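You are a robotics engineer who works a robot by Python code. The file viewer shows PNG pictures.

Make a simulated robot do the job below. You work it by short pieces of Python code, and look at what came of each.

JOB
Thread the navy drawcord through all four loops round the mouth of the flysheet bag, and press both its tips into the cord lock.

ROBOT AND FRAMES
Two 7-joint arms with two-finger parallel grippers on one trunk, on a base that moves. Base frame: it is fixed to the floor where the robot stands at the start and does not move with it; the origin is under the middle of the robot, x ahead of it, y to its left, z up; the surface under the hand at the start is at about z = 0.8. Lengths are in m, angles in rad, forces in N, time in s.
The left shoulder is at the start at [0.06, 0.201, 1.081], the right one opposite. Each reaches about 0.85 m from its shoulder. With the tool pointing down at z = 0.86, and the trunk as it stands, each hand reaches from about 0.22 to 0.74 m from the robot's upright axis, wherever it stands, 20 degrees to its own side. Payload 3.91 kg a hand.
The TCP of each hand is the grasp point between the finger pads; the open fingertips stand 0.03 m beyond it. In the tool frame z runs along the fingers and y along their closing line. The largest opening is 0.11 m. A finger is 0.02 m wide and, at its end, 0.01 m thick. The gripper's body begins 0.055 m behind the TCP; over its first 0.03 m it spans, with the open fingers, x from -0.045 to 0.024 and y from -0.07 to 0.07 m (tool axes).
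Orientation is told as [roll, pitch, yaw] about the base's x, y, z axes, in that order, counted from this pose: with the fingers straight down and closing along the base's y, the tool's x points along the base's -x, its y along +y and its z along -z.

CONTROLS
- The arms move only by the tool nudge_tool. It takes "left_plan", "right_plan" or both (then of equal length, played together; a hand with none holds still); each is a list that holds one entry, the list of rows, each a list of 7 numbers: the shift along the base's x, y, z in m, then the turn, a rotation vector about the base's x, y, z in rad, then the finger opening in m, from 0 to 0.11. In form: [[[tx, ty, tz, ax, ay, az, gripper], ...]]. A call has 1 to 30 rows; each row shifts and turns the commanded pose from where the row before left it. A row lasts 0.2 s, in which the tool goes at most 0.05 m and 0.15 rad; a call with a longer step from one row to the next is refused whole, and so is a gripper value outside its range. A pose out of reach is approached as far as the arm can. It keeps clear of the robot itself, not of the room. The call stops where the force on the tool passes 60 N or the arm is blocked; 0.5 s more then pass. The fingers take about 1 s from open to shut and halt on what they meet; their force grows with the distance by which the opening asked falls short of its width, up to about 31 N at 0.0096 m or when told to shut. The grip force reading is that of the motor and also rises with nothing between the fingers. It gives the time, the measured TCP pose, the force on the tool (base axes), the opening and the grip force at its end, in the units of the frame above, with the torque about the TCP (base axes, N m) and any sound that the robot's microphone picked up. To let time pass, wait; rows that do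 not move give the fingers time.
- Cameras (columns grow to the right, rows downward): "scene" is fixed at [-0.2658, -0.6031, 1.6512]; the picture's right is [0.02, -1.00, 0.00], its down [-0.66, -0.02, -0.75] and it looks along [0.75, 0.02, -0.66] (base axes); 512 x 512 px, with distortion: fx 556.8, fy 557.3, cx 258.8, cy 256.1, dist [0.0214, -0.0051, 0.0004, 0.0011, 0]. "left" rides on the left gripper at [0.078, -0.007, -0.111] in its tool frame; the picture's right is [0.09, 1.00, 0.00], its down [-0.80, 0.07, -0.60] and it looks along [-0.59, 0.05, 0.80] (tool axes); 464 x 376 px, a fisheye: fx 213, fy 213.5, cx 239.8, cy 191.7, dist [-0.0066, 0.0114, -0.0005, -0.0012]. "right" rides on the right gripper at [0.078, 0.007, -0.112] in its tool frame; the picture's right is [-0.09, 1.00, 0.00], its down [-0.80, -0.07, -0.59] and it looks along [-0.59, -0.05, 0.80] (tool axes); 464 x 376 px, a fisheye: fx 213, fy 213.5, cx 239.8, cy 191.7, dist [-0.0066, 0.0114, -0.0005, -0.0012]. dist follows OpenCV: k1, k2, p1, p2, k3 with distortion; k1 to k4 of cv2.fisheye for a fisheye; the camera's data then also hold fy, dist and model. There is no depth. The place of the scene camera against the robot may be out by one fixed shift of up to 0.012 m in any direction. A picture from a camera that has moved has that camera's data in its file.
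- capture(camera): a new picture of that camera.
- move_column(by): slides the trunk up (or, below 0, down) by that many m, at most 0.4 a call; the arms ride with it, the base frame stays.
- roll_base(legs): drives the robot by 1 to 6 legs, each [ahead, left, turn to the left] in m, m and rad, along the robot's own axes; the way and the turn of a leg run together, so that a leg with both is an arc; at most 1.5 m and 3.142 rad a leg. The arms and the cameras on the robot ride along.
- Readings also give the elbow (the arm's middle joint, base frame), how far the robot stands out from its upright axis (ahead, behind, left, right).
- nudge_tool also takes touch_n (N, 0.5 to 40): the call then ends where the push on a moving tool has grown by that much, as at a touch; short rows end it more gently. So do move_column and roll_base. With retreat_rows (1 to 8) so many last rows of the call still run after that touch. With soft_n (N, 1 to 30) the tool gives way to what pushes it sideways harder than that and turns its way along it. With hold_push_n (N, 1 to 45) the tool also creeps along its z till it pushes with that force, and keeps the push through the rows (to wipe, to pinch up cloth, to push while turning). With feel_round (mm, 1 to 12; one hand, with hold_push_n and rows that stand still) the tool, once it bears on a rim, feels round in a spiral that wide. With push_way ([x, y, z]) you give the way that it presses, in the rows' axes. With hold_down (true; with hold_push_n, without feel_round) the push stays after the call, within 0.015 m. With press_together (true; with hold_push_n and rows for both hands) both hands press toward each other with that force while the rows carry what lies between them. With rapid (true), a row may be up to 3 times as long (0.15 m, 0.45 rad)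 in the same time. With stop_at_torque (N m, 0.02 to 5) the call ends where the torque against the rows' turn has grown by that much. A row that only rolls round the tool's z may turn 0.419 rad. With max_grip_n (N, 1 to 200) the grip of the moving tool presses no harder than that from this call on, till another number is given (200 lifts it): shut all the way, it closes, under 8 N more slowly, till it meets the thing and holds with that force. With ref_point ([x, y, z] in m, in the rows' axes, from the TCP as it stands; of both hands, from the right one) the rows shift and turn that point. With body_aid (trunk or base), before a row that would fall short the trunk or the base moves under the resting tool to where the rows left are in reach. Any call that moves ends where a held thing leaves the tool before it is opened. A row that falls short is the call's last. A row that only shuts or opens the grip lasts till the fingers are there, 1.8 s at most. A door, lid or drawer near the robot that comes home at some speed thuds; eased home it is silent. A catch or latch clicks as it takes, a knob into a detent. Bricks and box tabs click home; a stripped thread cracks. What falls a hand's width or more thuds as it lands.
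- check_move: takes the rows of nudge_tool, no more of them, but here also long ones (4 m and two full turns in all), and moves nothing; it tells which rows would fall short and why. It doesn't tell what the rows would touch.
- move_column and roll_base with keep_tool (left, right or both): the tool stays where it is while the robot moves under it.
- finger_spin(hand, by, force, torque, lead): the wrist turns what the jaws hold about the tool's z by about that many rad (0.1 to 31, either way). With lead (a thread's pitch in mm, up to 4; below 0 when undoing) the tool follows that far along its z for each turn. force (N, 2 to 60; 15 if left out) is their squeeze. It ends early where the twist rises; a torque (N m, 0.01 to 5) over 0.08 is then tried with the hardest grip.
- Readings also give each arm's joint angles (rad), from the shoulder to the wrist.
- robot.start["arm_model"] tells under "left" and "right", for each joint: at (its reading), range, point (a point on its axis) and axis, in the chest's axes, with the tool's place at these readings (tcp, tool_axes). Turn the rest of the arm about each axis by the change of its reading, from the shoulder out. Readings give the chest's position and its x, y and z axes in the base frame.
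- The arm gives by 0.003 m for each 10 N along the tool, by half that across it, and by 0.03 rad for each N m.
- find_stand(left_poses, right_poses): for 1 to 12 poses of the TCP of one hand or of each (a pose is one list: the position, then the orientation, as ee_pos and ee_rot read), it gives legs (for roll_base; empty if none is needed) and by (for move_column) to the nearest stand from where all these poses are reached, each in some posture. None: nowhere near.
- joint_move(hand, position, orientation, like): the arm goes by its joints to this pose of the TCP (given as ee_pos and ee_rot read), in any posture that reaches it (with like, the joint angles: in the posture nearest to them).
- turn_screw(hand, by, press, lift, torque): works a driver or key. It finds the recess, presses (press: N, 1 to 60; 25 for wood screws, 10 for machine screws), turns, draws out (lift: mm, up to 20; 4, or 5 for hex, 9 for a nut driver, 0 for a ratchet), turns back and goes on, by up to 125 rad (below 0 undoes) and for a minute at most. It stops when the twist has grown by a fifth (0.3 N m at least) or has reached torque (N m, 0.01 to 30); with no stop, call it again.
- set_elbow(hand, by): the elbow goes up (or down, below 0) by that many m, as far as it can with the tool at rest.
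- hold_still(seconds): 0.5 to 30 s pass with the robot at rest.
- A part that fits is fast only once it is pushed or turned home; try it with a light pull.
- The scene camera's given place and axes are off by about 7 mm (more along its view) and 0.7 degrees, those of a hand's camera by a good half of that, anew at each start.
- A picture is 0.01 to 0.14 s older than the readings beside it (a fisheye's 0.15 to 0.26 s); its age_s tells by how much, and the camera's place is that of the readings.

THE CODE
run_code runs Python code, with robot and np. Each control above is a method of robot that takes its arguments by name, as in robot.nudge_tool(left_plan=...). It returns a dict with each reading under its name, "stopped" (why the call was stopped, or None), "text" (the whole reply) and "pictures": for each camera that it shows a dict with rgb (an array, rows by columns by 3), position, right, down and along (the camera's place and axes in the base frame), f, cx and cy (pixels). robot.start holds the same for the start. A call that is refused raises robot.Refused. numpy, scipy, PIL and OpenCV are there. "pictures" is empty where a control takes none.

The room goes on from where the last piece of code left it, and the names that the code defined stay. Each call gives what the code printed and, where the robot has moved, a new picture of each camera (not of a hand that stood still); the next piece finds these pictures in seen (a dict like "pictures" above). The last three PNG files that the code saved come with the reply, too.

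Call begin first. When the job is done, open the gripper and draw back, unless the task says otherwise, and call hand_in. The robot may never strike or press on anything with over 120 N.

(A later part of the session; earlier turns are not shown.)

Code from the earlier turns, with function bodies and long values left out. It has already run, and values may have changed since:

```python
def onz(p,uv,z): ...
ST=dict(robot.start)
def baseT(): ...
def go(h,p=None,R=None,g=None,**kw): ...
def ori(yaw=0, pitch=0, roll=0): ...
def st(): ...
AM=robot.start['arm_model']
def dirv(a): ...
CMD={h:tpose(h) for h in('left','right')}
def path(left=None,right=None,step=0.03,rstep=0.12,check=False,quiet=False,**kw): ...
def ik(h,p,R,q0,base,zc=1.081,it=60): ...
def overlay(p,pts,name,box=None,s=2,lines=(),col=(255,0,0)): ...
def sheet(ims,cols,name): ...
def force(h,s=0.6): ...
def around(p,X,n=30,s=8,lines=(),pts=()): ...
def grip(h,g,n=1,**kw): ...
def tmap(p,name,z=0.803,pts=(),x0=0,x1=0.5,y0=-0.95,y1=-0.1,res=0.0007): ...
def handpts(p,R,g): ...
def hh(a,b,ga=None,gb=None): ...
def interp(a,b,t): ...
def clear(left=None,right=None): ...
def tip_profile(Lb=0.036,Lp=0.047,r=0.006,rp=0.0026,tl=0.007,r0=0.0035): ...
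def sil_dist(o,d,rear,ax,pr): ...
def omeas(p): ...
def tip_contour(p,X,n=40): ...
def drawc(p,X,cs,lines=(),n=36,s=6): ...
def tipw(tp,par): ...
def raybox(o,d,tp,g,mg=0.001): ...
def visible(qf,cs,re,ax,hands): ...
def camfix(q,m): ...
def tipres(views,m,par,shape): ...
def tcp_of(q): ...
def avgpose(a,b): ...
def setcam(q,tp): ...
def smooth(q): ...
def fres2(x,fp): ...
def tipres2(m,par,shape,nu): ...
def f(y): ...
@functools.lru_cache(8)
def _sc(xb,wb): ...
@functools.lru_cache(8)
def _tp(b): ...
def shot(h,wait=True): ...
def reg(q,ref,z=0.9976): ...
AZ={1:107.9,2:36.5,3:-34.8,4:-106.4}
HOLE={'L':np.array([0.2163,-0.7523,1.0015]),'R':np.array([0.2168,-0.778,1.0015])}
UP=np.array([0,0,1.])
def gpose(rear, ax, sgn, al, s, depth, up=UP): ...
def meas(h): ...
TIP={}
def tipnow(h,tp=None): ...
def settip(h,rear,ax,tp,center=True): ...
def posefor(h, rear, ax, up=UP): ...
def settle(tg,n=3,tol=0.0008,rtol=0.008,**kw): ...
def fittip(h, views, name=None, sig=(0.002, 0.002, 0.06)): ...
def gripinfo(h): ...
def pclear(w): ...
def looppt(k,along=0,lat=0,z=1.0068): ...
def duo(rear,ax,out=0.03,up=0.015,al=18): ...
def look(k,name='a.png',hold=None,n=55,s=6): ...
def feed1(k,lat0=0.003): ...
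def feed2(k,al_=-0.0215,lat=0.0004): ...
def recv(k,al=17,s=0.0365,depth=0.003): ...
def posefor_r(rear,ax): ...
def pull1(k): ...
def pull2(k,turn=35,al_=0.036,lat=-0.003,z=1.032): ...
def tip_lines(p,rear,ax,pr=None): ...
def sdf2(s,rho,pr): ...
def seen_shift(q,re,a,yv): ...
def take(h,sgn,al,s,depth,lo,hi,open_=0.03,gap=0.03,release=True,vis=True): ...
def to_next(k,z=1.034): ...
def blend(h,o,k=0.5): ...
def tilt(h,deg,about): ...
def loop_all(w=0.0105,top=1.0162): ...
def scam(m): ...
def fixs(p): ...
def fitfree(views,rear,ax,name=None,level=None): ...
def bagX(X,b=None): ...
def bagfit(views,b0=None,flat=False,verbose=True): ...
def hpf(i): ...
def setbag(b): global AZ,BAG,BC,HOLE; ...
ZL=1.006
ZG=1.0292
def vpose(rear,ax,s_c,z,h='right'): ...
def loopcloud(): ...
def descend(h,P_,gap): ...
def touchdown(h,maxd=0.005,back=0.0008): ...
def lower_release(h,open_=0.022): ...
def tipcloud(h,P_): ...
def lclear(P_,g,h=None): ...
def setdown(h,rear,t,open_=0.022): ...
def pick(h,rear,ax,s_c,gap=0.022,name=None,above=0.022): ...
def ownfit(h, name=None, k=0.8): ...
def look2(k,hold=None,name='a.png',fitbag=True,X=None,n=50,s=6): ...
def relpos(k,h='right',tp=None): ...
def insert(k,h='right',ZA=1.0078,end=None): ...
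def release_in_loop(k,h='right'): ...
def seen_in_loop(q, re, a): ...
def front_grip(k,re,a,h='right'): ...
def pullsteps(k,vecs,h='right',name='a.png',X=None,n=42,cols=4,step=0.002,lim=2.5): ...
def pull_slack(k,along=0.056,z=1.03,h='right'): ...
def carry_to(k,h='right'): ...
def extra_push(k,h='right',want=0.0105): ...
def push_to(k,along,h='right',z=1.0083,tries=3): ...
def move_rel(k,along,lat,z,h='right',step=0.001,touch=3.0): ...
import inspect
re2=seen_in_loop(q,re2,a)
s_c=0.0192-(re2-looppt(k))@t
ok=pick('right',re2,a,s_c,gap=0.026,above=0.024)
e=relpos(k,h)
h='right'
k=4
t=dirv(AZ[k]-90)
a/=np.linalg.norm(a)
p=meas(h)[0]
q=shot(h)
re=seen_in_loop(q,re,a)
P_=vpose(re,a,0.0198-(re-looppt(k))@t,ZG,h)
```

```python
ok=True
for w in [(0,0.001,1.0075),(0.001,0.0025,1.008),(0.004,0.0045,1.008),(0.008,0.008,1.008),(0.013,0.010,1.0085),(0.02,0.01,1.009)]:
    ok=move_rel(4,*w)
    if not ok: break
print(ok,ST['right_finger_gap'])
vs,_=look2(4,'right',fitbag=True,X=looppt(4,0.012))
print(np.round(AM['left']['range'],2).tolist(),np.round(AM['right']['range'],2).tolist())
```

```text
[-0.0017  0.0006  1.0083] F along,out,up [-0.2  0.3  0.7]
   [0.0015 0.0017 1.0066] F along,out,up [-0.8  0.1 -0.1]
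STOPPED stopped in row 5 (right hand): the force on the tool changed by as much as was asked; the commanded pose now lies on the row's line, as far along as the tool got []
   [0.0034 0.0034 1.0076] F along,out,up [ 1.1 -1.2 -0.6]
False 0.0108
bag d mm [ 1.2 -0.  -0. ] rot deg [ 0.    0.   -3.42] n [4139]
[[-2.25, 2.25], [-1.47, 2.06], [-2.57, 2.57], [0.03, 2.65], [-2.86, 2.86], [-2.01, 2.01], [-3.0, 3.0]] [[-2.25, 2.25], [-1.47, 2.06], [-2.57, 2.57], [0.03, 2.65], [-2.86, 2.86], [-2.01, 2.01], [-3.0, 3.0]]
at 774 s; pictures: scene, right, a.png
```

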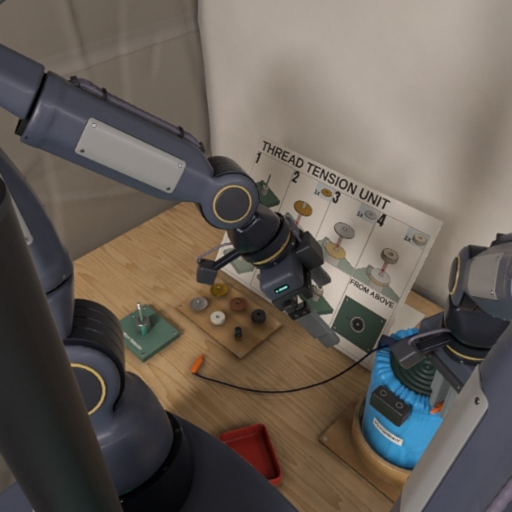

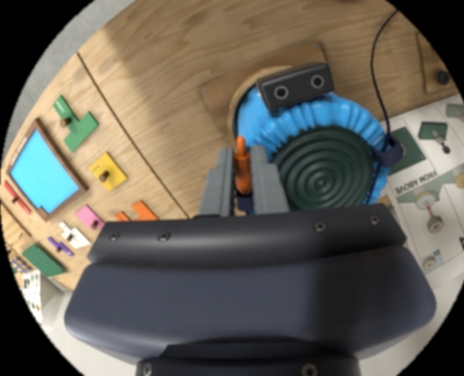

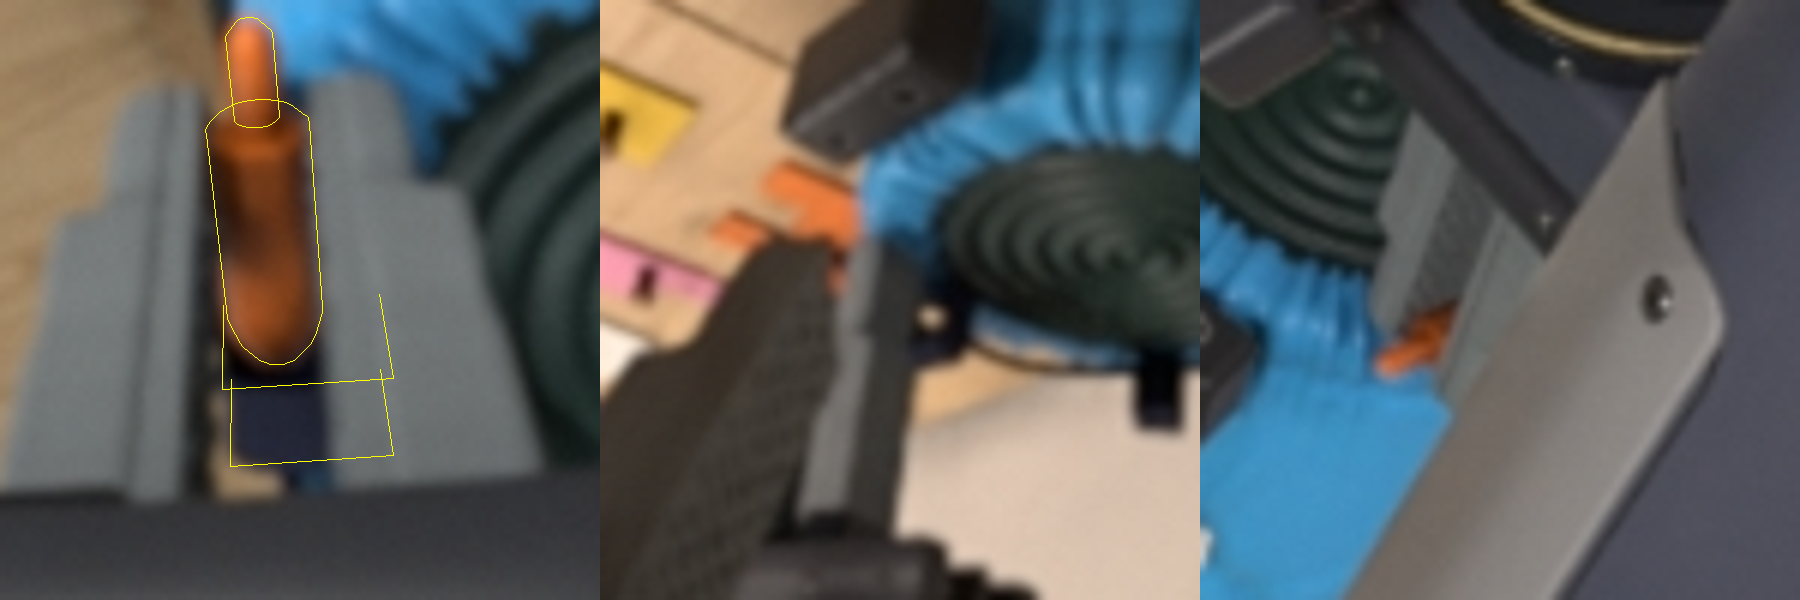

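```python
for w in [(0.007,0.0038,1.008),(0.011,0.007,1.008),(0.016,0.0095,1.0085),(0.023,0.01,1.009)]:
    ok=move_rel(4,*w)
    if not ok: break
print(ok,ST['right_finger_gap'])
vs,_=look2(4,'right',fitbag=True,X=looppt(4,0.018))
```

```text
[0.0066 0.0041 1.0093] F along,out,up [-0.  -0.2  0.9]
   [0.0106 0.0079 1.0083] F along,out,up [-0.2  0.5 -0.1]
   [0.0166 0.0083 1.0072] F along,out,up [-0.1 -0.5  0.2]
   [0.0235 0.0109 1.0091] F along,out,up [-0.3  0.9 -1. ]
True 0.0107
bag d mm [ 1.2 -0.   0. ] rot deg [ 0.   -0.   -3.44] n [3176]
at 785 s; pictures: scene, right, a.png
```

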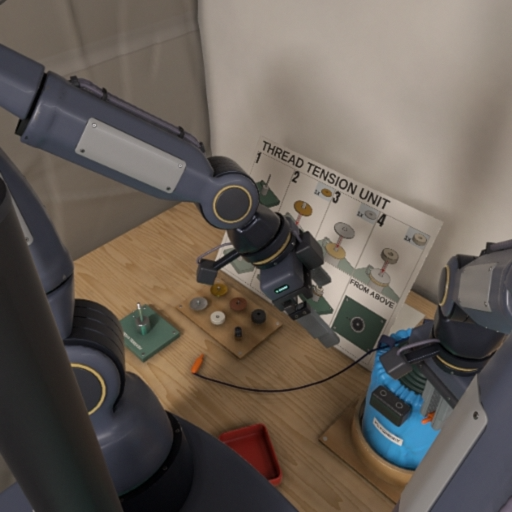

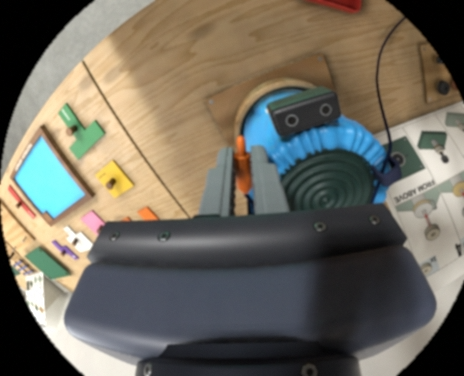

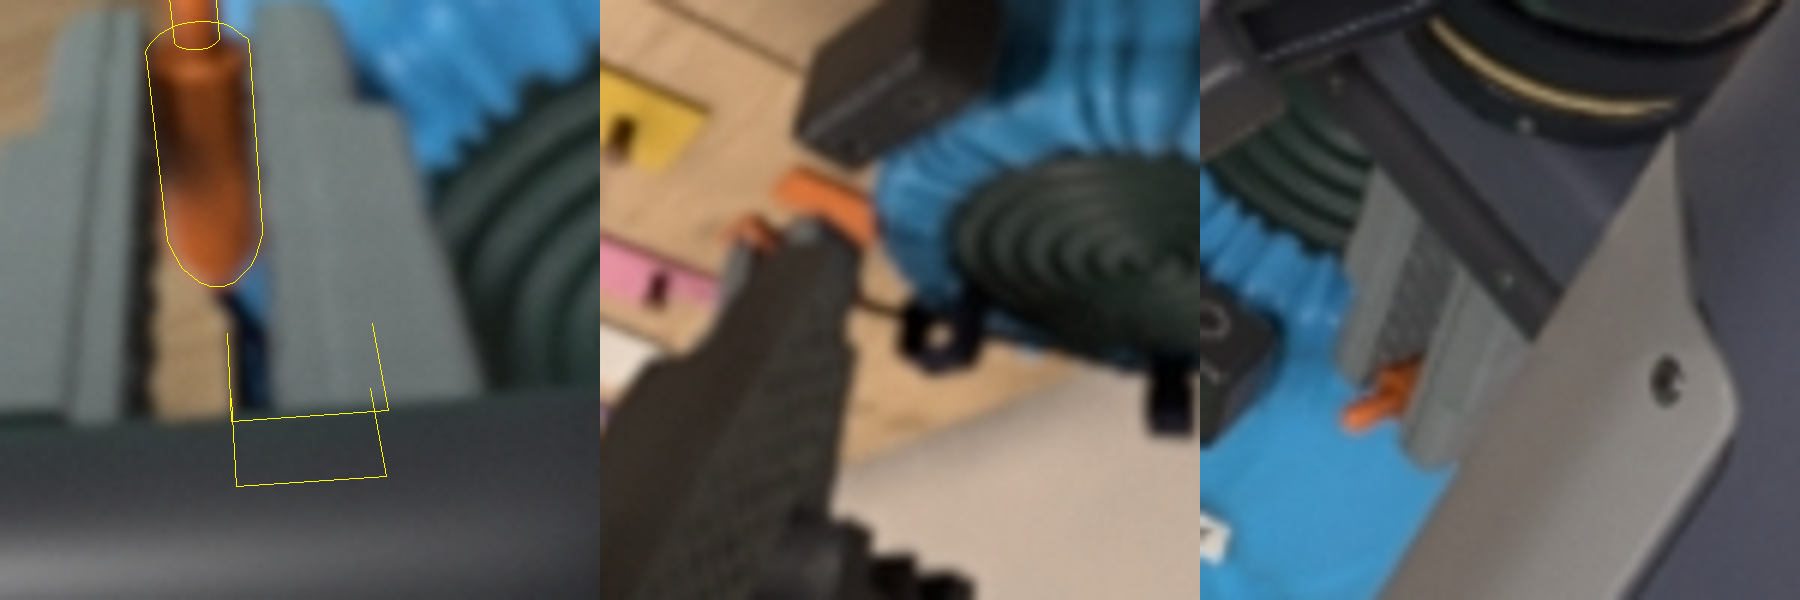

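```python
for w in [(0.036,0.012,1.012)]:
    ok=move_rel(4,*w,step=0.002)
print(ok,ST['right_finger_gap'])
qs=fixs(shot('scene'));ql=shot('left',False)
tmap(qs,'a.png',z=0.806,x0=0,x1=0.5,y0=-0.9,y1=-0.15,res=0.0006)
overlay(ql,[], 'b.png',None,2.5)
print(onz(qs,np.array([[193.5,372.],[202,355]]),0.806) if True else 0)
print(st())
```

```text
[0.035  0.0125 1.0114] F along,out,up [-0.3 -0.1  1. ]
True 0.0107
[[ 0.142  -0.4181  0.806 ]
 [ 0.1782 -0.3992  0.806 ]]
left [ 0.2042 -0.6347  1.1117] [ -0.6 -34.8 -44.7] F [0.3, -0.2, -0.1] gap 0.0996 0.1 q [-0.499, -0.016, -0.152, 2.354, -0.119, 0.38, -0.408]
right [ 0.2192 -0.8145  1.0347] [  0.3   0.1 -19.1] F [-0.2, -0.6, -0.7] gap 0.0107 31.0 q [-0.641, 0.459, -0.26, 2.051, -0.283, 0.801, 0.941]
base [-0.1486 -0.7229 -0.001 ] t 788.7 trunk [-0.585, 0.005]
None
at 789 s; pictures: scene, right, a.png, b.png
```

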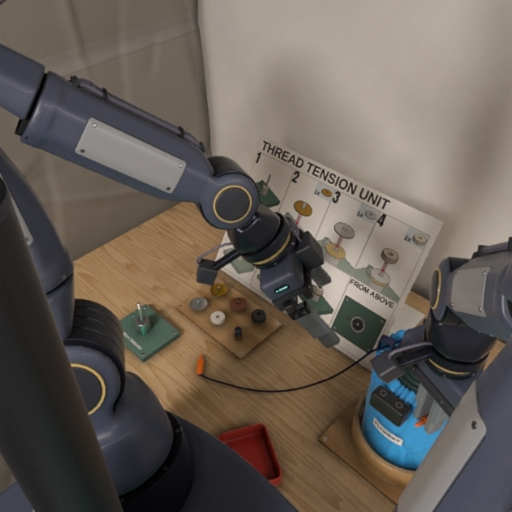

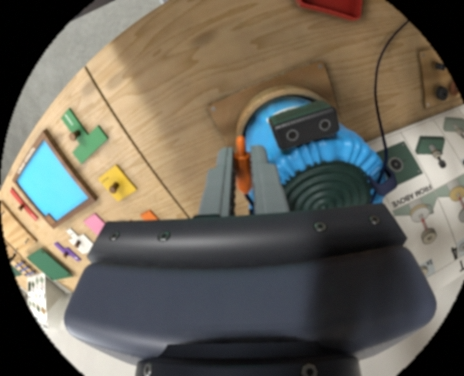

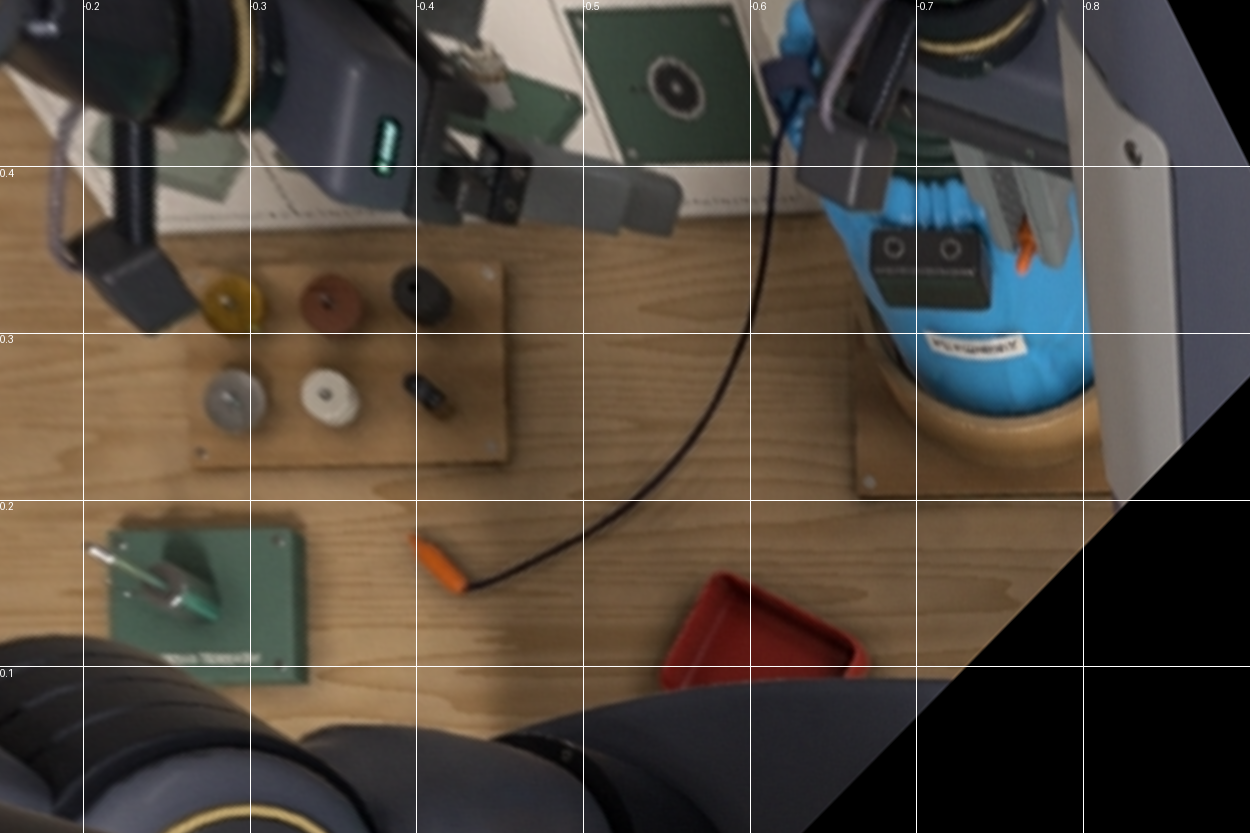

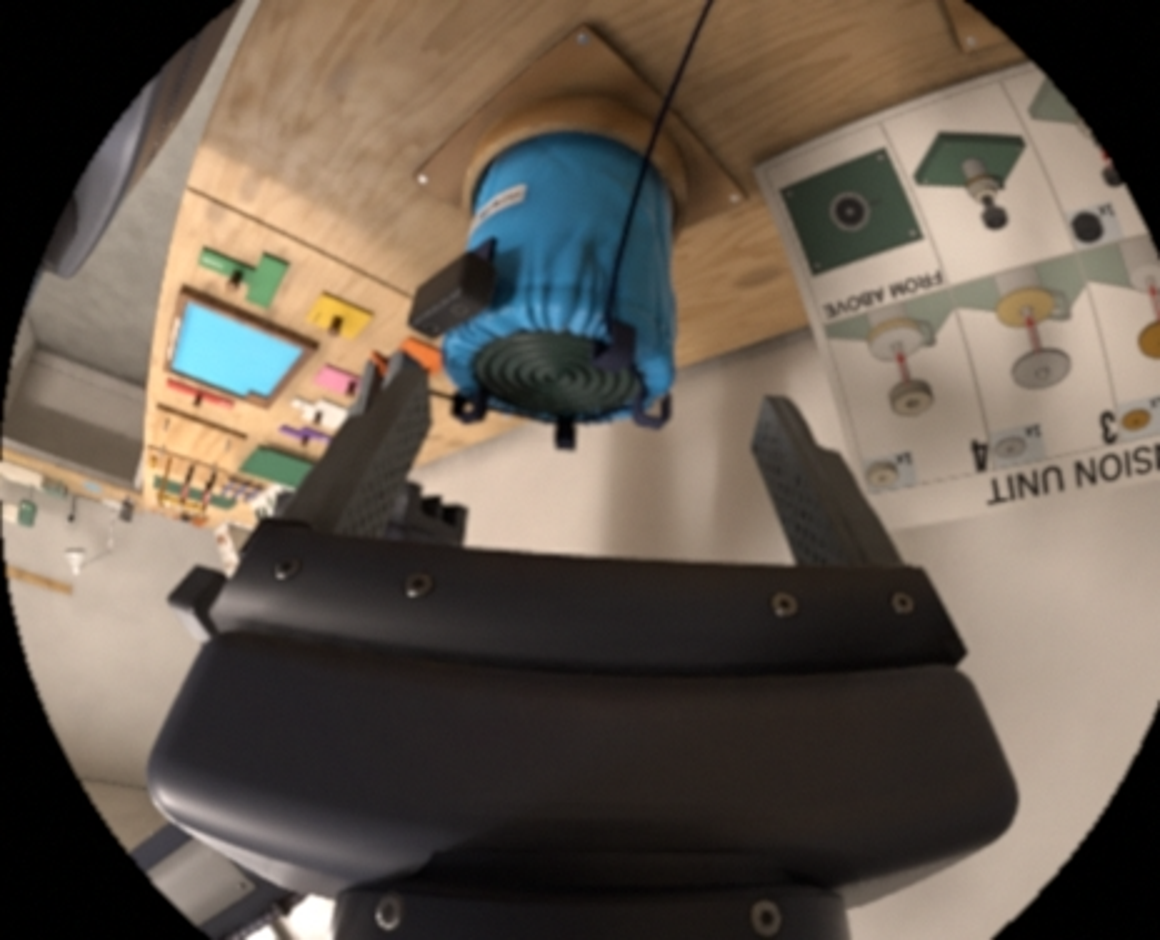

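```python
print(HOLE, baseT())
def vtip(hole,yaw,al,var,s_c=0.017,depth=0.005,lift=0.0):
    # hand pose with the tip upright; var 1: camera on top, var 2: camera underneath; s_c: where the finger's end edge centre ...
    R=ori(yaw,(90-al)*(1 if var==1 else -1))
    p=hole+UP*(0.0348-s_c+lift)-R[:,2]*(0.028-depth-0.01*np.tan(np.radians(al)))
    return p,R
ql0=np.array(ST['left_joints'] if 'left_joints' in ST else [-0.499, -0.016, -0.152, 2.354, -0.119, 0.38, -0.408]);qr0=np.array([-0.641, 0.459, -0.26, 2.051, -0.283, 0.801, 0.941])
print([k for k in ST.keys()])
def iktrack(h,P0,P1,q0,n=12,base=None):
    q=np.array(q0)
    for t_ in np.linspace(0,1,n+1)[1:]:
        p,R=interp(P0,P1,t_);q,e,pts=ik(h,p,R,q,baseT() if base is None else base,1.141)
    return q,e,pts
PB=(np.array([0.155,-0.422,0.83]),ori(47,0))
qb,e,pts=iktrack('left',CMD['left'],PB,ql0);print('pick',qb.round(2),round(e,4),pts[3].round(2))
for al in(0,15,30):
  for yaw in(75,90,105,120,135):
    P=vtip(HOLE['L'],yaw,al,1);mid=(np.array([0.2,-0.55,1.0]),ori(yaw,30))
    q1,e,pts=iktrack('left',PB,mid,qb);q1,e,pts=iktrack('left',mid,P,q1);print(al,yaw,q1.round(2),round(e,4),'elbow',pts[3].round(2),'wrist',pts[5].round(2))
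```

```text
{'L': array([ 0.2189, -0.748 ,  1.0015]), 'R': array([ 0.2179, -0.7737,  1.0015])} [-0.1486 -0.7229 -0.001 ]
['stopped', 'text', 'time_s', 'left_ee_pos', 'left_ee_rot', 'left_wrist_force', 'left_moment', 'left_finger_gap', 'left_grasp_force', 'left_joint angles', 'left_elbow', 'right_ee_pos', 'right_ee_rot', 'right_wrist_force', 'right_moment', 'right_finger_gap', 'right_grasp_force', 'right_joint angles', 'right_elbow', 'trunk travel left (down, up)', 'robot x, y, heading', 'stands out', 'chest position', 'chest axes', 'pictures', 'arm_model', "left joints allow a turn about the tool's z of", 'left hand out of reach, approached as far as the arm can', "right joints allow a turn about the tool's z of", 'left_mean force', 'right_mean force', 'stopped in row 12 (right hand)', 'stopped in row 12 (left hand)', 'right hand out of reach, approached as far as the arm can', 'stopped in row 1 (right hand)', 'stopped in row 8 (right hand)', 'stopped in row 5 (right hand)', 'stopped in row 3 (right hand)', 'stopped in row 2 (right hand)']
pick [ 0.08  0.84 -0.46  2.25 -0.48 -0.03  0.92] 0.0 [ 0.16 -0.42  1.35]
0 75 [0.52 1.1  0.54 1.88 0.74 1.   0.62] 0.0 elbow [ 0.17 -0.33  1.23] wrist [ 0.28 -0.53  1.02]
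0 90 [0.72 1.14 0.68 2.08 0.93 0.7  0.39] 0.0 elbow [ 0.14 -0.28  1.2 ] wrist [ 0.22 -0.52  1.02]
0 105 [1.06 1.45 0.97 2.27 1.12 0.19 0.03] 0.0 elbow [ 0.08 -0.23  1.08] wrist [ 0.16 -0.53  1.02]
0 120 [ 1.28  1.88  1.07  2.43  0.26 -0.32  0.59] 0.0 elbow [ 0.   -0.27  0.94] wrist [ 0.1  -0.55  1.02]
0 135 [ 1.01  1.76  0.82  2.52 -0.61 -0.89  1.43] 0.0 elbow [ 0.09 -0.28  0.99] wrist [ 0.06 -0.59  1.02]
15 75 [0.42 0.92 0.51 1.94 0.69 0.85 0.76] 0.0 elbow [ 0.16 -0.35  1.3 ] wrist [ 0.28 -0.54  1.08]
15 90 [0.62 0.94 0.69 2.14 0.91 0.52 0.57] 0.0 elbow [ 0.13 -0.3   1.27] wrist [ 0.22 -0.53  1.08]
15 105 [ 0.98  1.32  1.12  2.33  0.97 -0.12  0.39] 0.0 elbow [ 0.1  -0.24  1.13] wrist [ 0.16 -0.54  1.08]
15 120 [ 1.01  1.55  1.16  2.49  0.32 -0.58  0.96] 0.0 elbow [ 0.09 -0.25  1.05] wrist [ 0.11 -0.56  1.08]
15 135 [ 0.66  1.38  0.91  2.58 -0.13 -1.12  1.64] 0.0 elbow [ 0.18 -0.31  1.13] wrist [ 0.07 -0.59  1.08]
30 75 [0.26 0.77 0.46 1.98 0.58 0.73 0.97] 0.0 elbow [ 0.14 -0.38  1.35] wrist [ 0.27 -0.56  1.13]
30 90 [0.43 0.75 0.63 2.16 0.78 0.41 0.89] 0.0 elbow [ 0.12 -0.35  1.34] wrist [ 0.22 -0.56  1.13]
30 105 [ 0.71  0.94  1.01  2.32  0.87 -0.11  0.86] 0.0 elbow [ 0.12 -0.29  1.27] wrist [ 0.17 -0.56  1.13]
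30 120 [ 0.71  1.08  1.12  2.46  0.52 -0.58  1.31] 0.0 elbow [ 0.14 -0.28  1.22] wrist [ 0.12 -0.58  1.13]
30 135 [ 0.38  0.96  0.91  2.54  0.33 -0.95  1.89] 0.0 elbow [ 0.17 -0.36  1.29] wrist [ 0.08 -0.61  1.13]
at 789 s; pictures: none, as the robot has not moved
```

```python
rB=np.array([0.147,-0.431,0.806]);aB=dirv(47)
def tpick(rear,ax,al,s_c,zsurf,clear_=0.0008):
    # variant 1: camera behind the tip; centre of the finger's end edge at s_c; lowest corner clear_ above the surface
    t=np.degrees(np.arctan2(ax[1],ax[0]));R=ori(t,-al);c=rear+dirv(t)*s_c;c[2]=zsurf+clear_+0.01*abs(np.sin(np.radians(al)))
    return c-R[:,2]*0.0283,R
P_=tpick(rB,aB,12,0.017,0.800);print(P_[0])
W=[(np.array([0.21,-0.55,1.11]),ori(-10,-20),0.06),(np.array([0.18,-0.45,1.05]),ori(35,-12),0.03),(P_[0]+UP*0.07,P_[1],0.03)]
print(clear(left=W),[pclear(w) for w in W])
r=path(left=W+[(P_[0],P_[1],0.03)],check=True)
```

```text
[ 0.1546 -0.4229  0.8306]
[np.float64(0.067), np.float64(0.141), np.float64(0.207)] [np.float64(0.257), np.float64(0.247), np.float64(0.194)]
every row is in reach
at 789 s; pictures: scene
```

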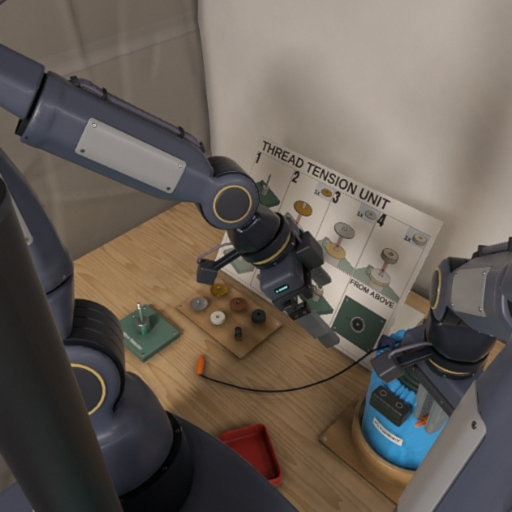

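```python
r=path(left=W,step=0.02,rstep=0.1)
st()
ql=shot('left');qs=fixs(shot('scene',False))
sheet([around(v,rB+aB*0.022,45,7,tip_lines(v,rB,aB)) for v in(ql,qs)],2,'a.png')
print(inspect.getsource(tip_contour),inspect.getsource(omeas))
```

```text
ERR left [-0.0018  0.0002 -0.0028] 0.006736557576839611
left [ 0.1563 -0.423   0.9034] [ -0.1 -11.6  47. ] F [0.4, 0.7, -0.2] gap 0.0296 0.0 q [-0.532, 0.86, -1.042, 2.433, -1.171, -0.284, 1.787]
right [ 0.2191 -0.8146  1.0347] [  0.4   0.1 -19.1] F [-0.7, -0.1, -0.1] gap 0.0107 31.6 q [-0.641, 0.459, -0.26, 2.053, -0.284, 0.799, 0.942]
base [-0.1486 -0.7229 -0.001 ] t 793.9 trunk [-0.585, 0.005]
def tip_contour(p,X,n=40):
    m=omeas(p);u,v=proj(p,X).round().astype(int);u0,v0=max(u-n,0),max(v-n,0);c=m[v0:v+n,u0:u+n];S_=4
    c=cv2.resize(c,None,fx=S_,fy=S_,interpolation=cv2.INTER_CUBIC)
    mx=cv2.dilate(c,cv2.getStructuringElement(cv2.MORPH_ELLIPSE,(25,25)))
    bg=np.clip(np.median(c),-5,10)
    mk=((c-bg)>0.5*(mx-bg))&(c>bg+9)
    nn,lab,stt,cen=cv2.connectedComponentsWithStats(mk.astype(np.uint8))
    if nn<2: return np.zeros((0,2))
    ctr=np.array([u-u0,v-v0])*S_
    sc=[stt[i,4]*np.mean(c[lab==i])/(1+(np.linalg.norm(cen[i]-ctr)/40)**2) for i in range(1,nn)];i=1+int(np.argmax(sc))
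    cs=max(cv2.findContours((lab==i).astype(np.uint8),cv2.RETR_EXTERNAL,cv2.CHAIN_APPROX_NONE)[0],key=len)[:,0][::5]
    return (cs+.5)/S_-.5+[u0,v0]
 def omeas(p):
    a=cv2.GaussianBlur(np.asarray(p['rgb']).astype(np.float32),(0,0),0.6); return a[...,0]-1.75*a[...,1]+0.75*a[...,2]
at 794 s; pictures: scene, left, a.png
```

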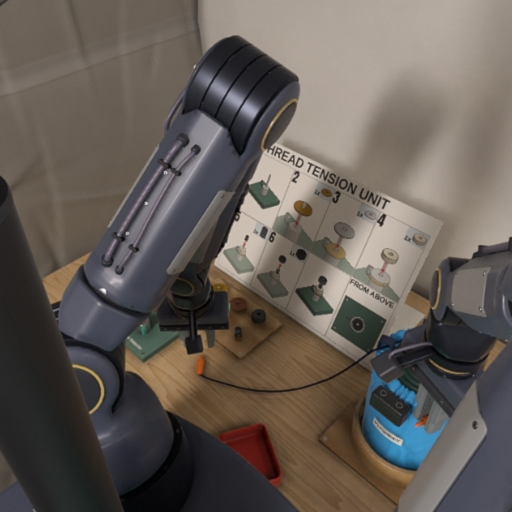

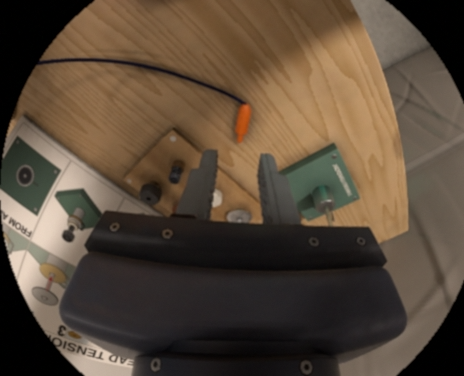

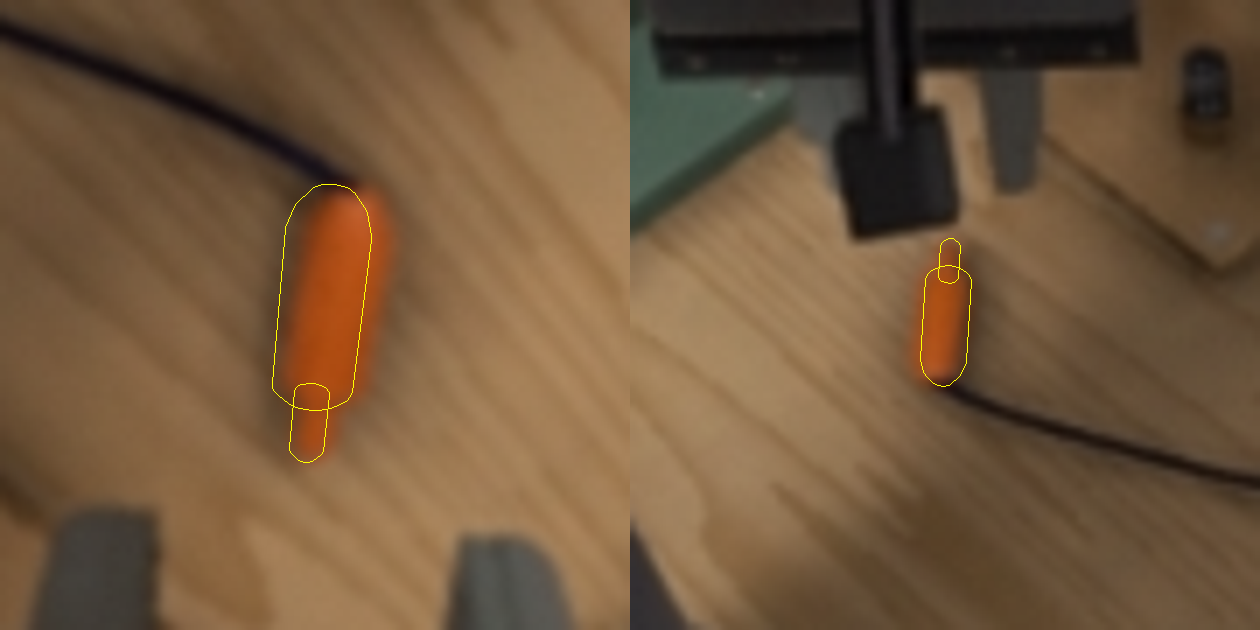

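```python
rB,aB=fitfree([ql],rB,aB,None,level=0.806);rB,aB=fitfree([ql],rB,aB,None,level=0.806)
P_=tpick(rB,aB,12,0.017,0.800)
r=go('left',P_[0]+UP*0.022,P_[1],0.03,step=0.01,touch_n=4,quiet=True);settle({'left':(P_[0]+UP*0.022,P_[1])},n=2,touch_n=4)
ql2=shot('left');rB,aB=fitfree([ql2],rB,aB,None,level=0.806);r2,a2=fitfree([ql,ql2],rB,aB,'a.png');st()
```

```text
rear [ 0.1447 -0.4287  0.806 ] yaw 44.0 pitch -0.1 pin end [ 0.1782 -0.3963  0.8059]
rear [ 0.1446 -0.4287  0.806 ] yaw 44.0 pitch -0.1 pin end [ 0.1782 -0.3963  0.8059]
  settled left 2 [ 1.2 -0.6  0.4] 0.33
rear [ 0.1449 -0.429   0.806 ] yaw 43.7 pitch -0.1 pin end [ 0.1786 -0.3968  0.8059]
rear [ 0.1439 -0.43    0.8092] yaw 44.0 pitch -2.6 pin end [ 0.1774 -0.3977  0.8071]
left [ 0.1538 -0.4204  0.8534] [ -0.  -12.1  43.8] F [0.0, 0.5, 0.2] gap 0.0296 0.1 q [-0.471, 1.18, -1.038, 2.403, -0.897, -0.562, 1.597]
right [ 0.2192 -0.8147  1.0346] [  0.4   0.1 -19.1] F [1.3, -0.7, -1.0] gap 0.0107 31.7 q [-0.641, 0.457, -0.26, 2.053, -0.284, 0.799, 0.942]
base [-0.1486 -0.7229 -0.001 ] t 798.4 trunk [-0.585, 0.005]
at 798 s; pictures: scene, left, a.png
```

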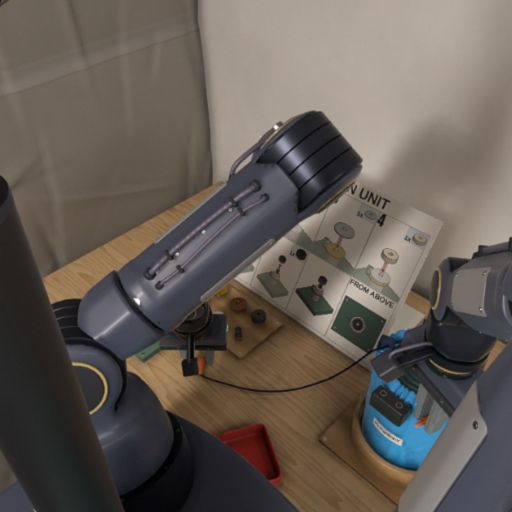

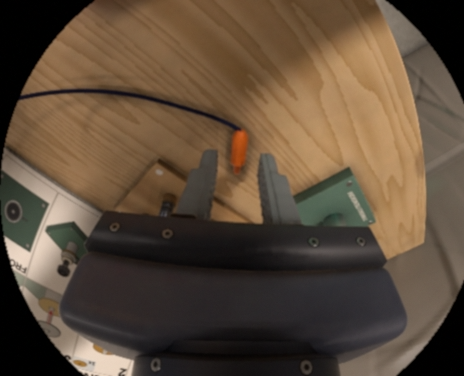

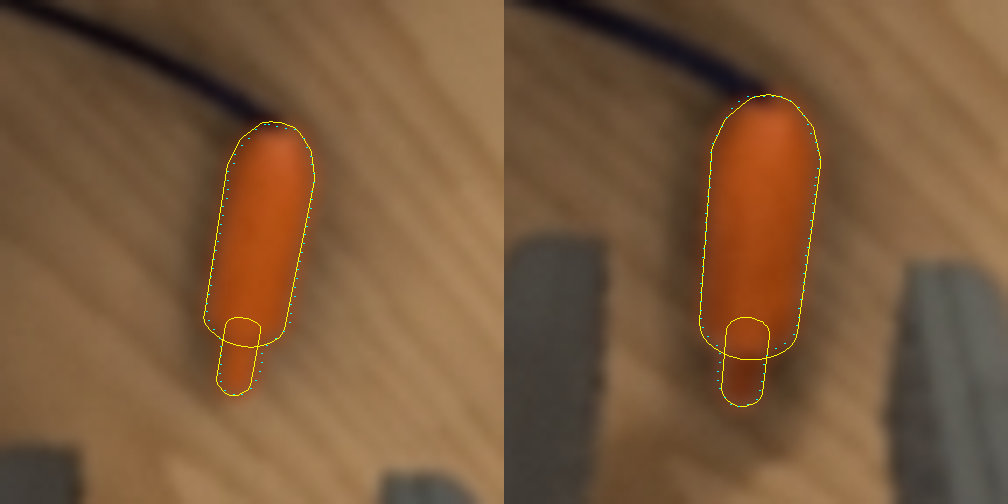

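```python
h='left';P_=tpick(rB,aB,12,0.0185,0.800)
r=go(h,P_[0]+UP*0.006,P_[1],0.026,step=0.004,touch_n=3,quiet=True);settle({h:(P_[0]+UP*0.006,P_[1])},n=2,touch_n=3)
for i in range(6):
    r=go(h,CMD[h][0]-UP*0.0015,step=0.0015,touch_n=3,quiet=True);F=force(h,0.6);p=meas(h)[0];print(((p-P_[0])*1000).round(1),F.round(1))
    if F[2]>1.5 or r['stopped'] or p[2]<P_[0][2]-0.0015: break
```

```text
settled left 2 [ 1.4 -0.3 -0.2] 0.27
[ 1.4 -0.9  4.4] [-0.3  0.5 -0.6]
[1.8 1.3 2.9] [-0.8 -0.   0.3]
[0.2 1.2 2.7] [-0.5  0.6 -0.4]
STOPPED stopped in row 1 (left hand): the force on the tool changed by as much as was asked; the commanded pose now lies on the row's line, as far along as the tool got []
[0.3 0.1 1.3] [1.8 1.  1.8]
at 806 s; pictures: scene, left
```

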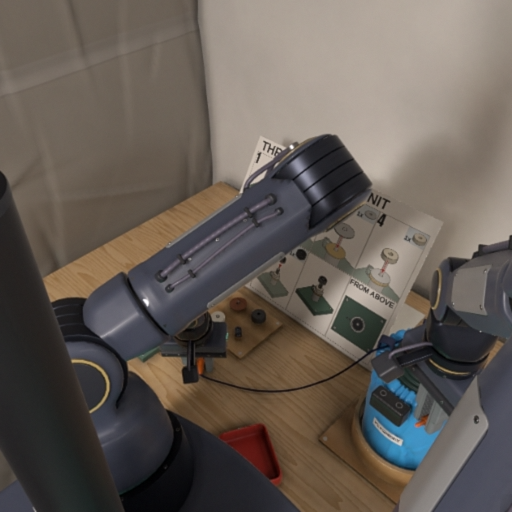

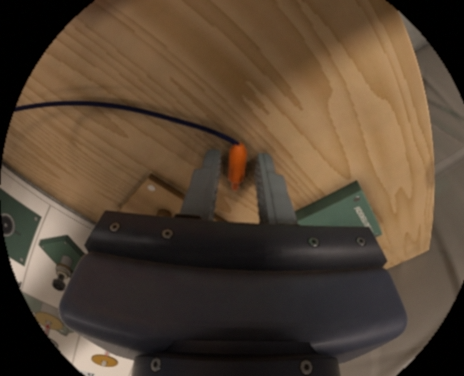

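```python
h='left'
r=go(h,CMD[h][0]+UP*0.0008,quiet=True);print(force(h),((meas(h)[0]-P_[0])*1000).round(1))
q=shot(h);rB,aB=fitfree([q],rB,aB,'a.png',level=0.807)
grip(h,0.0,2);print(force(h))
if 0.0098<ST[h+'_finger_gap']<0.0122: settip(h,rB,aB,meas(h));gripinfo(h)
q=shot(h);around(q,rB+aB*.022,40,7,tip_lines(q,*tipnow(h,q['tcp']))).save('b.png')
```

```text
[0.9325 0.4696 2.2   ] [0.2 0.1 1.3]
rear [ 0.1444 -0.4307  0.807 ] yaw 43.6 pitch -0.1 pin end [ 0.1782 -0.3986  0.8069]
left gap 0.0109 grip 30.4 F [-0.8676 -0.6836  1.4   ] None
[-1.2074 -0.1791  2.5   ]
left corners (s, height above axis) mm [(np.float64(30.7), np.float64(-3.3)), (np.float64(11.2), np.float64(-7.4))]
at 810 s; pictures: scene, left, a.png, b.png
```

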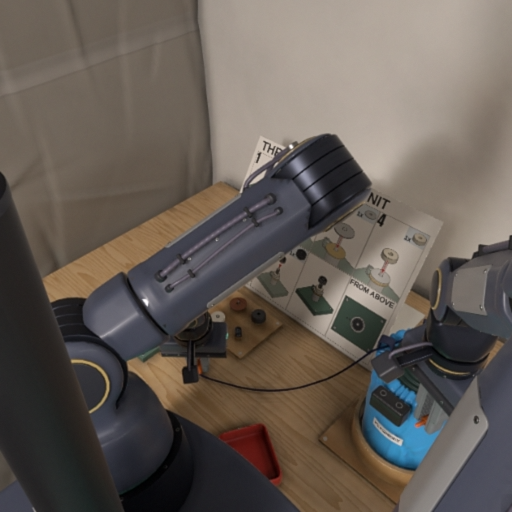

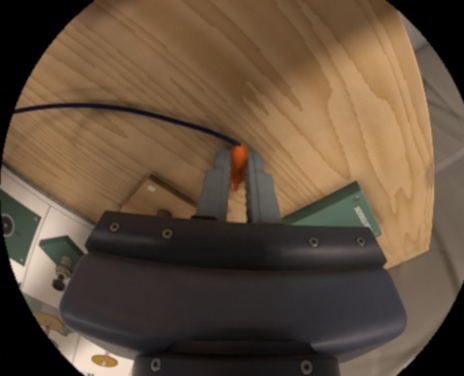

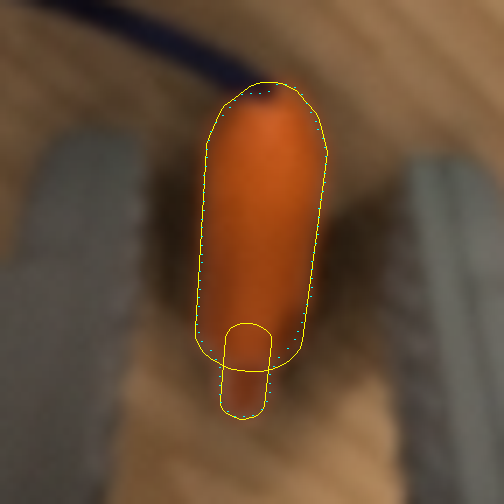

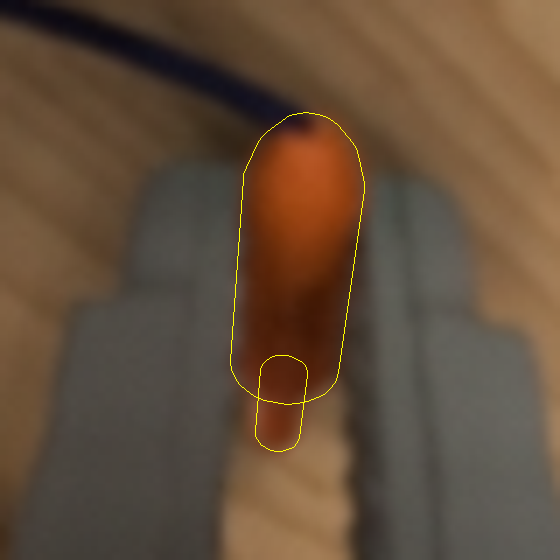

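```python
def vposefor(h,pin,yaw,ax=None):
    # TCP pose with the held tip's pin end at pin, pointing down; yaw as in ori()
    re,a=TIP[h];ax=-UP if ax is None else ax
    yv=np.array([0,1.,0]);yw=dirv(yaw+90);yw=yw-ax*(yw@ax);yw/=np.linalg.norm(yw)
    y0=yv-a*(a@yv);y0/=np.linalg.norm(y0)
    R=np.c_[ax,yw,np.cross(ax,yw)]@np.c_[a,y0,np.cross(a,y0)].T
    return np.array(pin)-R@(re+a*0.0466),R
PL=vposefor('left',HOLE['L']+UP*0.015,95);print(PL[0],PL[1][:,2],PL[1][:,0])
p0,R0_=CMD['left']
W=[(p0+np.array([0.004,-0.004,0.03]),R0_,None),(np.array([0.19,-0.47,0.95]),ori(55,0),None),(np.array([0.21,-0.53,1.02]),ori(80,35),None),(PL[0]+np.array([0,0.12,0.02]),PL[1],None)]
r=path(left=W+[(PL[0],PL[1],None)],check=True)
print(clear(left=W+[(PL[0],PL[1],None)]),[pclear(w) for w in W])
q=np.array(ST['left_joint angles']);Pp=CMD['left']
for w in W+[PL]:
    q,e,pts=iktrack('left',Pp,w[:2],q);Pp=w[:2];print(q.round(2),round(e,4),pts[3].round(2))
```

```text
[ 0.2168 -0.7241  1.0484] [ 0.0852 -0.9743 -0.2087] [ 0.0182 -0.2079  0.978 ]
every row is in reach
[np.float64(0.251), np.float64(0.175), np.float64(0.161), np.float64(0.102), np.float64(0.031)] [np.float64(0.18), np.float64(0.187), np.float64(0.193), np.float64(0.201)]
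[-0.5   1.12 -1.03  2.4  -0.96 -0.48  1.65] 0.0 [ 0.18 -0.61  1.33]
[ 0.15  0.42 -0.01  2.25 -0.73  0.53  1.45] 0.0 [ 0.05 -0.4   1.42]
[0.52 0.39 0.32 2.05 0.14 0.88 1.1 ] 0.0 [ 0.02 -0.35  1.41]
[0.87 0.61 0.57 2.15 0.84 0.96 0.63] 0.0 [ 0.04 -0.29  1.35]
[0.67 0.88 0.73 2.22 1.14 0.52 0.4 ] 0.0 [ 0.12 -0.3   1.29]
at 810 s; pictures: scene
```

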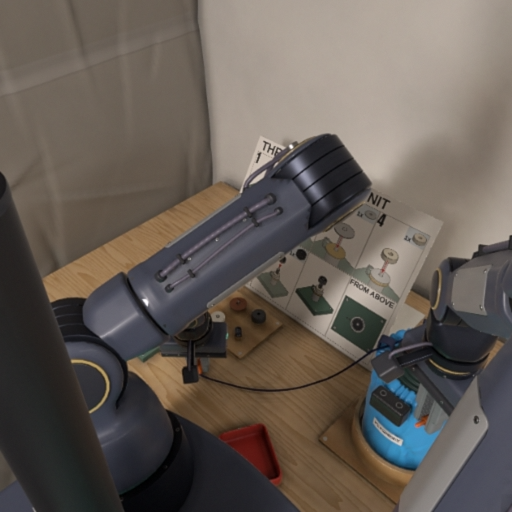

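```python
r=path(left=W[:1],step=0.005,touch_n=5,quiet=True);print(ST['left_finger_gap'],force('left'))
r=path(left=W[1:3],step=0.012,rstep=0.06);st()
```

```text
0.0109 [0.5045 0.3399 0.2   ]
left [ 0.2104 -0.5297  1.0175] [-0.6 35.1 79.6] F [-1.0, -0.5, -1.3] gap 0.0109 31.4 q [0.492, 0.384, 0.26, 2.061, 0.169, 0.867, 1.049]
right [ 0.219  -0.8142  1.0348] [  0.3   0.1 -19. ] F [0.1, -0.4, 0.3] gap 0.0107 30.4 q [-0.639, 0.466, -0.26, 2.054, -0.284, 0.791, 0.942]
base [-0.1486 -0.7229 -0.001 ] t 817.4 trunk [-0.588, 0.002]
at 818 s; pictures: scene, left
```

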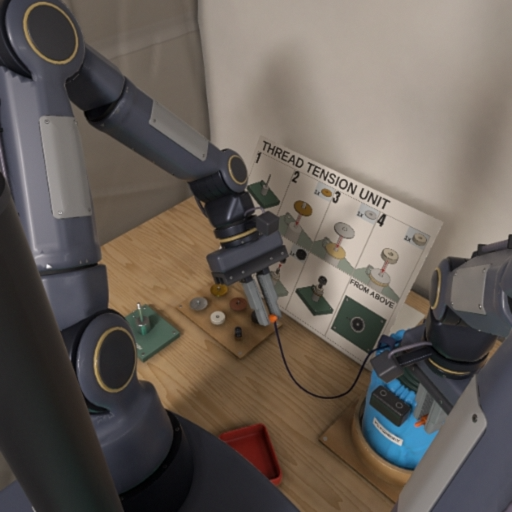

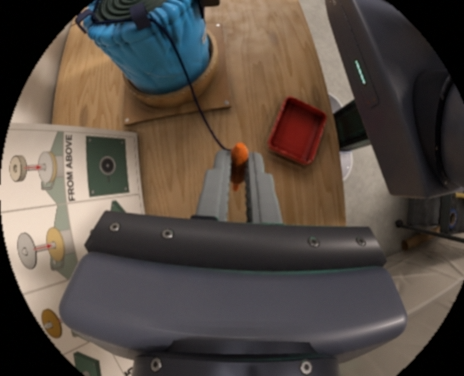

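```python
ex=looppt(4,0.0065,0.0,1.008);print('exit',ex, 'A side',np.linalg.norm(tipnow('right')[0]-ex))
WA=[posefor('right',np.array(p),dirv(t)) for p,t in[((0.222,-0.826,1.022),172),((0.19,-0.85,1.035),190),((0.165,-0.88,1.05),205),((0.15,-0.905,1.06),212)]]
r=path(right=[(*w,None) for w in WA],check=True)
for w in WA:
    r=go('right',*w,step=0.004,rstep=0.05,touch_n=3.5,quiet=True);F=force('right',0.8);print(np.linalg.norm(tipnow('right')[0]-ex).round(3),F.round(1),ST['right_finger_gap'])
    if r['stopped'] or np.linalg.norm(F)>2.5: break
st()
```

```text
exit [ 0.2755 -0.8211  1.008 ] A side 0.03130502777635952
every row is in reach
0.054 [ 0.9  0.8 -0.5] 0.0107
0.094 [ 0.1 -0.3  0.3] 0.0107
0.132 [ 0.7 -0.   0.3] 0.0107
0.16 [0.4 0.3 0.5] 0.0107
left [ 0.2116 -0.5303  1.0191] [-0.7 35.1 79.6] F [0.2, 0.2, 0.5] gap 0.0109 30.7 q [0.492, 0.386, 0.26, 2.056, 0.168, 0.871, 1.049]
right [ 0.1266 -0.9198  1.0844] [ 0.  -0.1 32. ] F [0.5, 0.0, 0.5] gap 0.0107 30.9 q [-0.476, -0.051, -0.215, 2.328, -0.417, 0.998, -0.045]
base [-0.1486 -0.7229 -0.001 ] t 830.8 trunk [-0.588, 0.002]
at 831 s; pictures: scene, right
```

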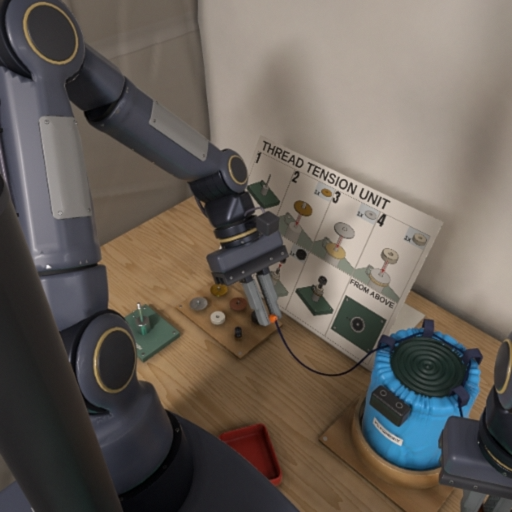

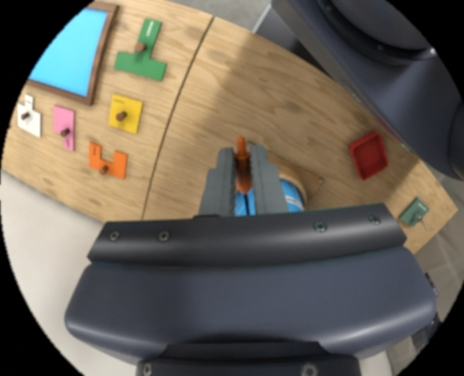

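```python
qs=fixs(shot('scene'));overlay(qs,[HOLE['L'],HOLE['R']],'a.png',(345,300,505,460),7)
W=[(PL[0]+np.array([0,0.14,0.015]),ori(90,60),None),(PL[0]+np.array([0,0.09,0.02]),PL[1],None)]
r=path(left=W,step=0.008,rstep=0.05);st()
```

```text
ERR left [-0.0033 -0.0016  0.003 ] 0.007685047408716181
left [ 0.2201 -0.6326  1.0654] [-1.1 77.8 94.3] F [0.4, 1.0, -0.8] gap 0.0109 30.8 q [0.791, 0.644, 0.55, 2.182, 0.925, 0.883, 0.555]
right [ 0.1267 -0.9197  1.0845] [ 0.  -0.1 32. ] F [0.6, -0.6, -0.1] gap 0.0107 30.9 q [-0.476, -0.049, -0.215, 2.33, -0.417, 0.995, -0.045]
base [-0.1486 -0.7229 -0.001 ] t 835.2 trunk [-0.588, 0.002]
at 835 s; pictures: scene, left, a.png
```

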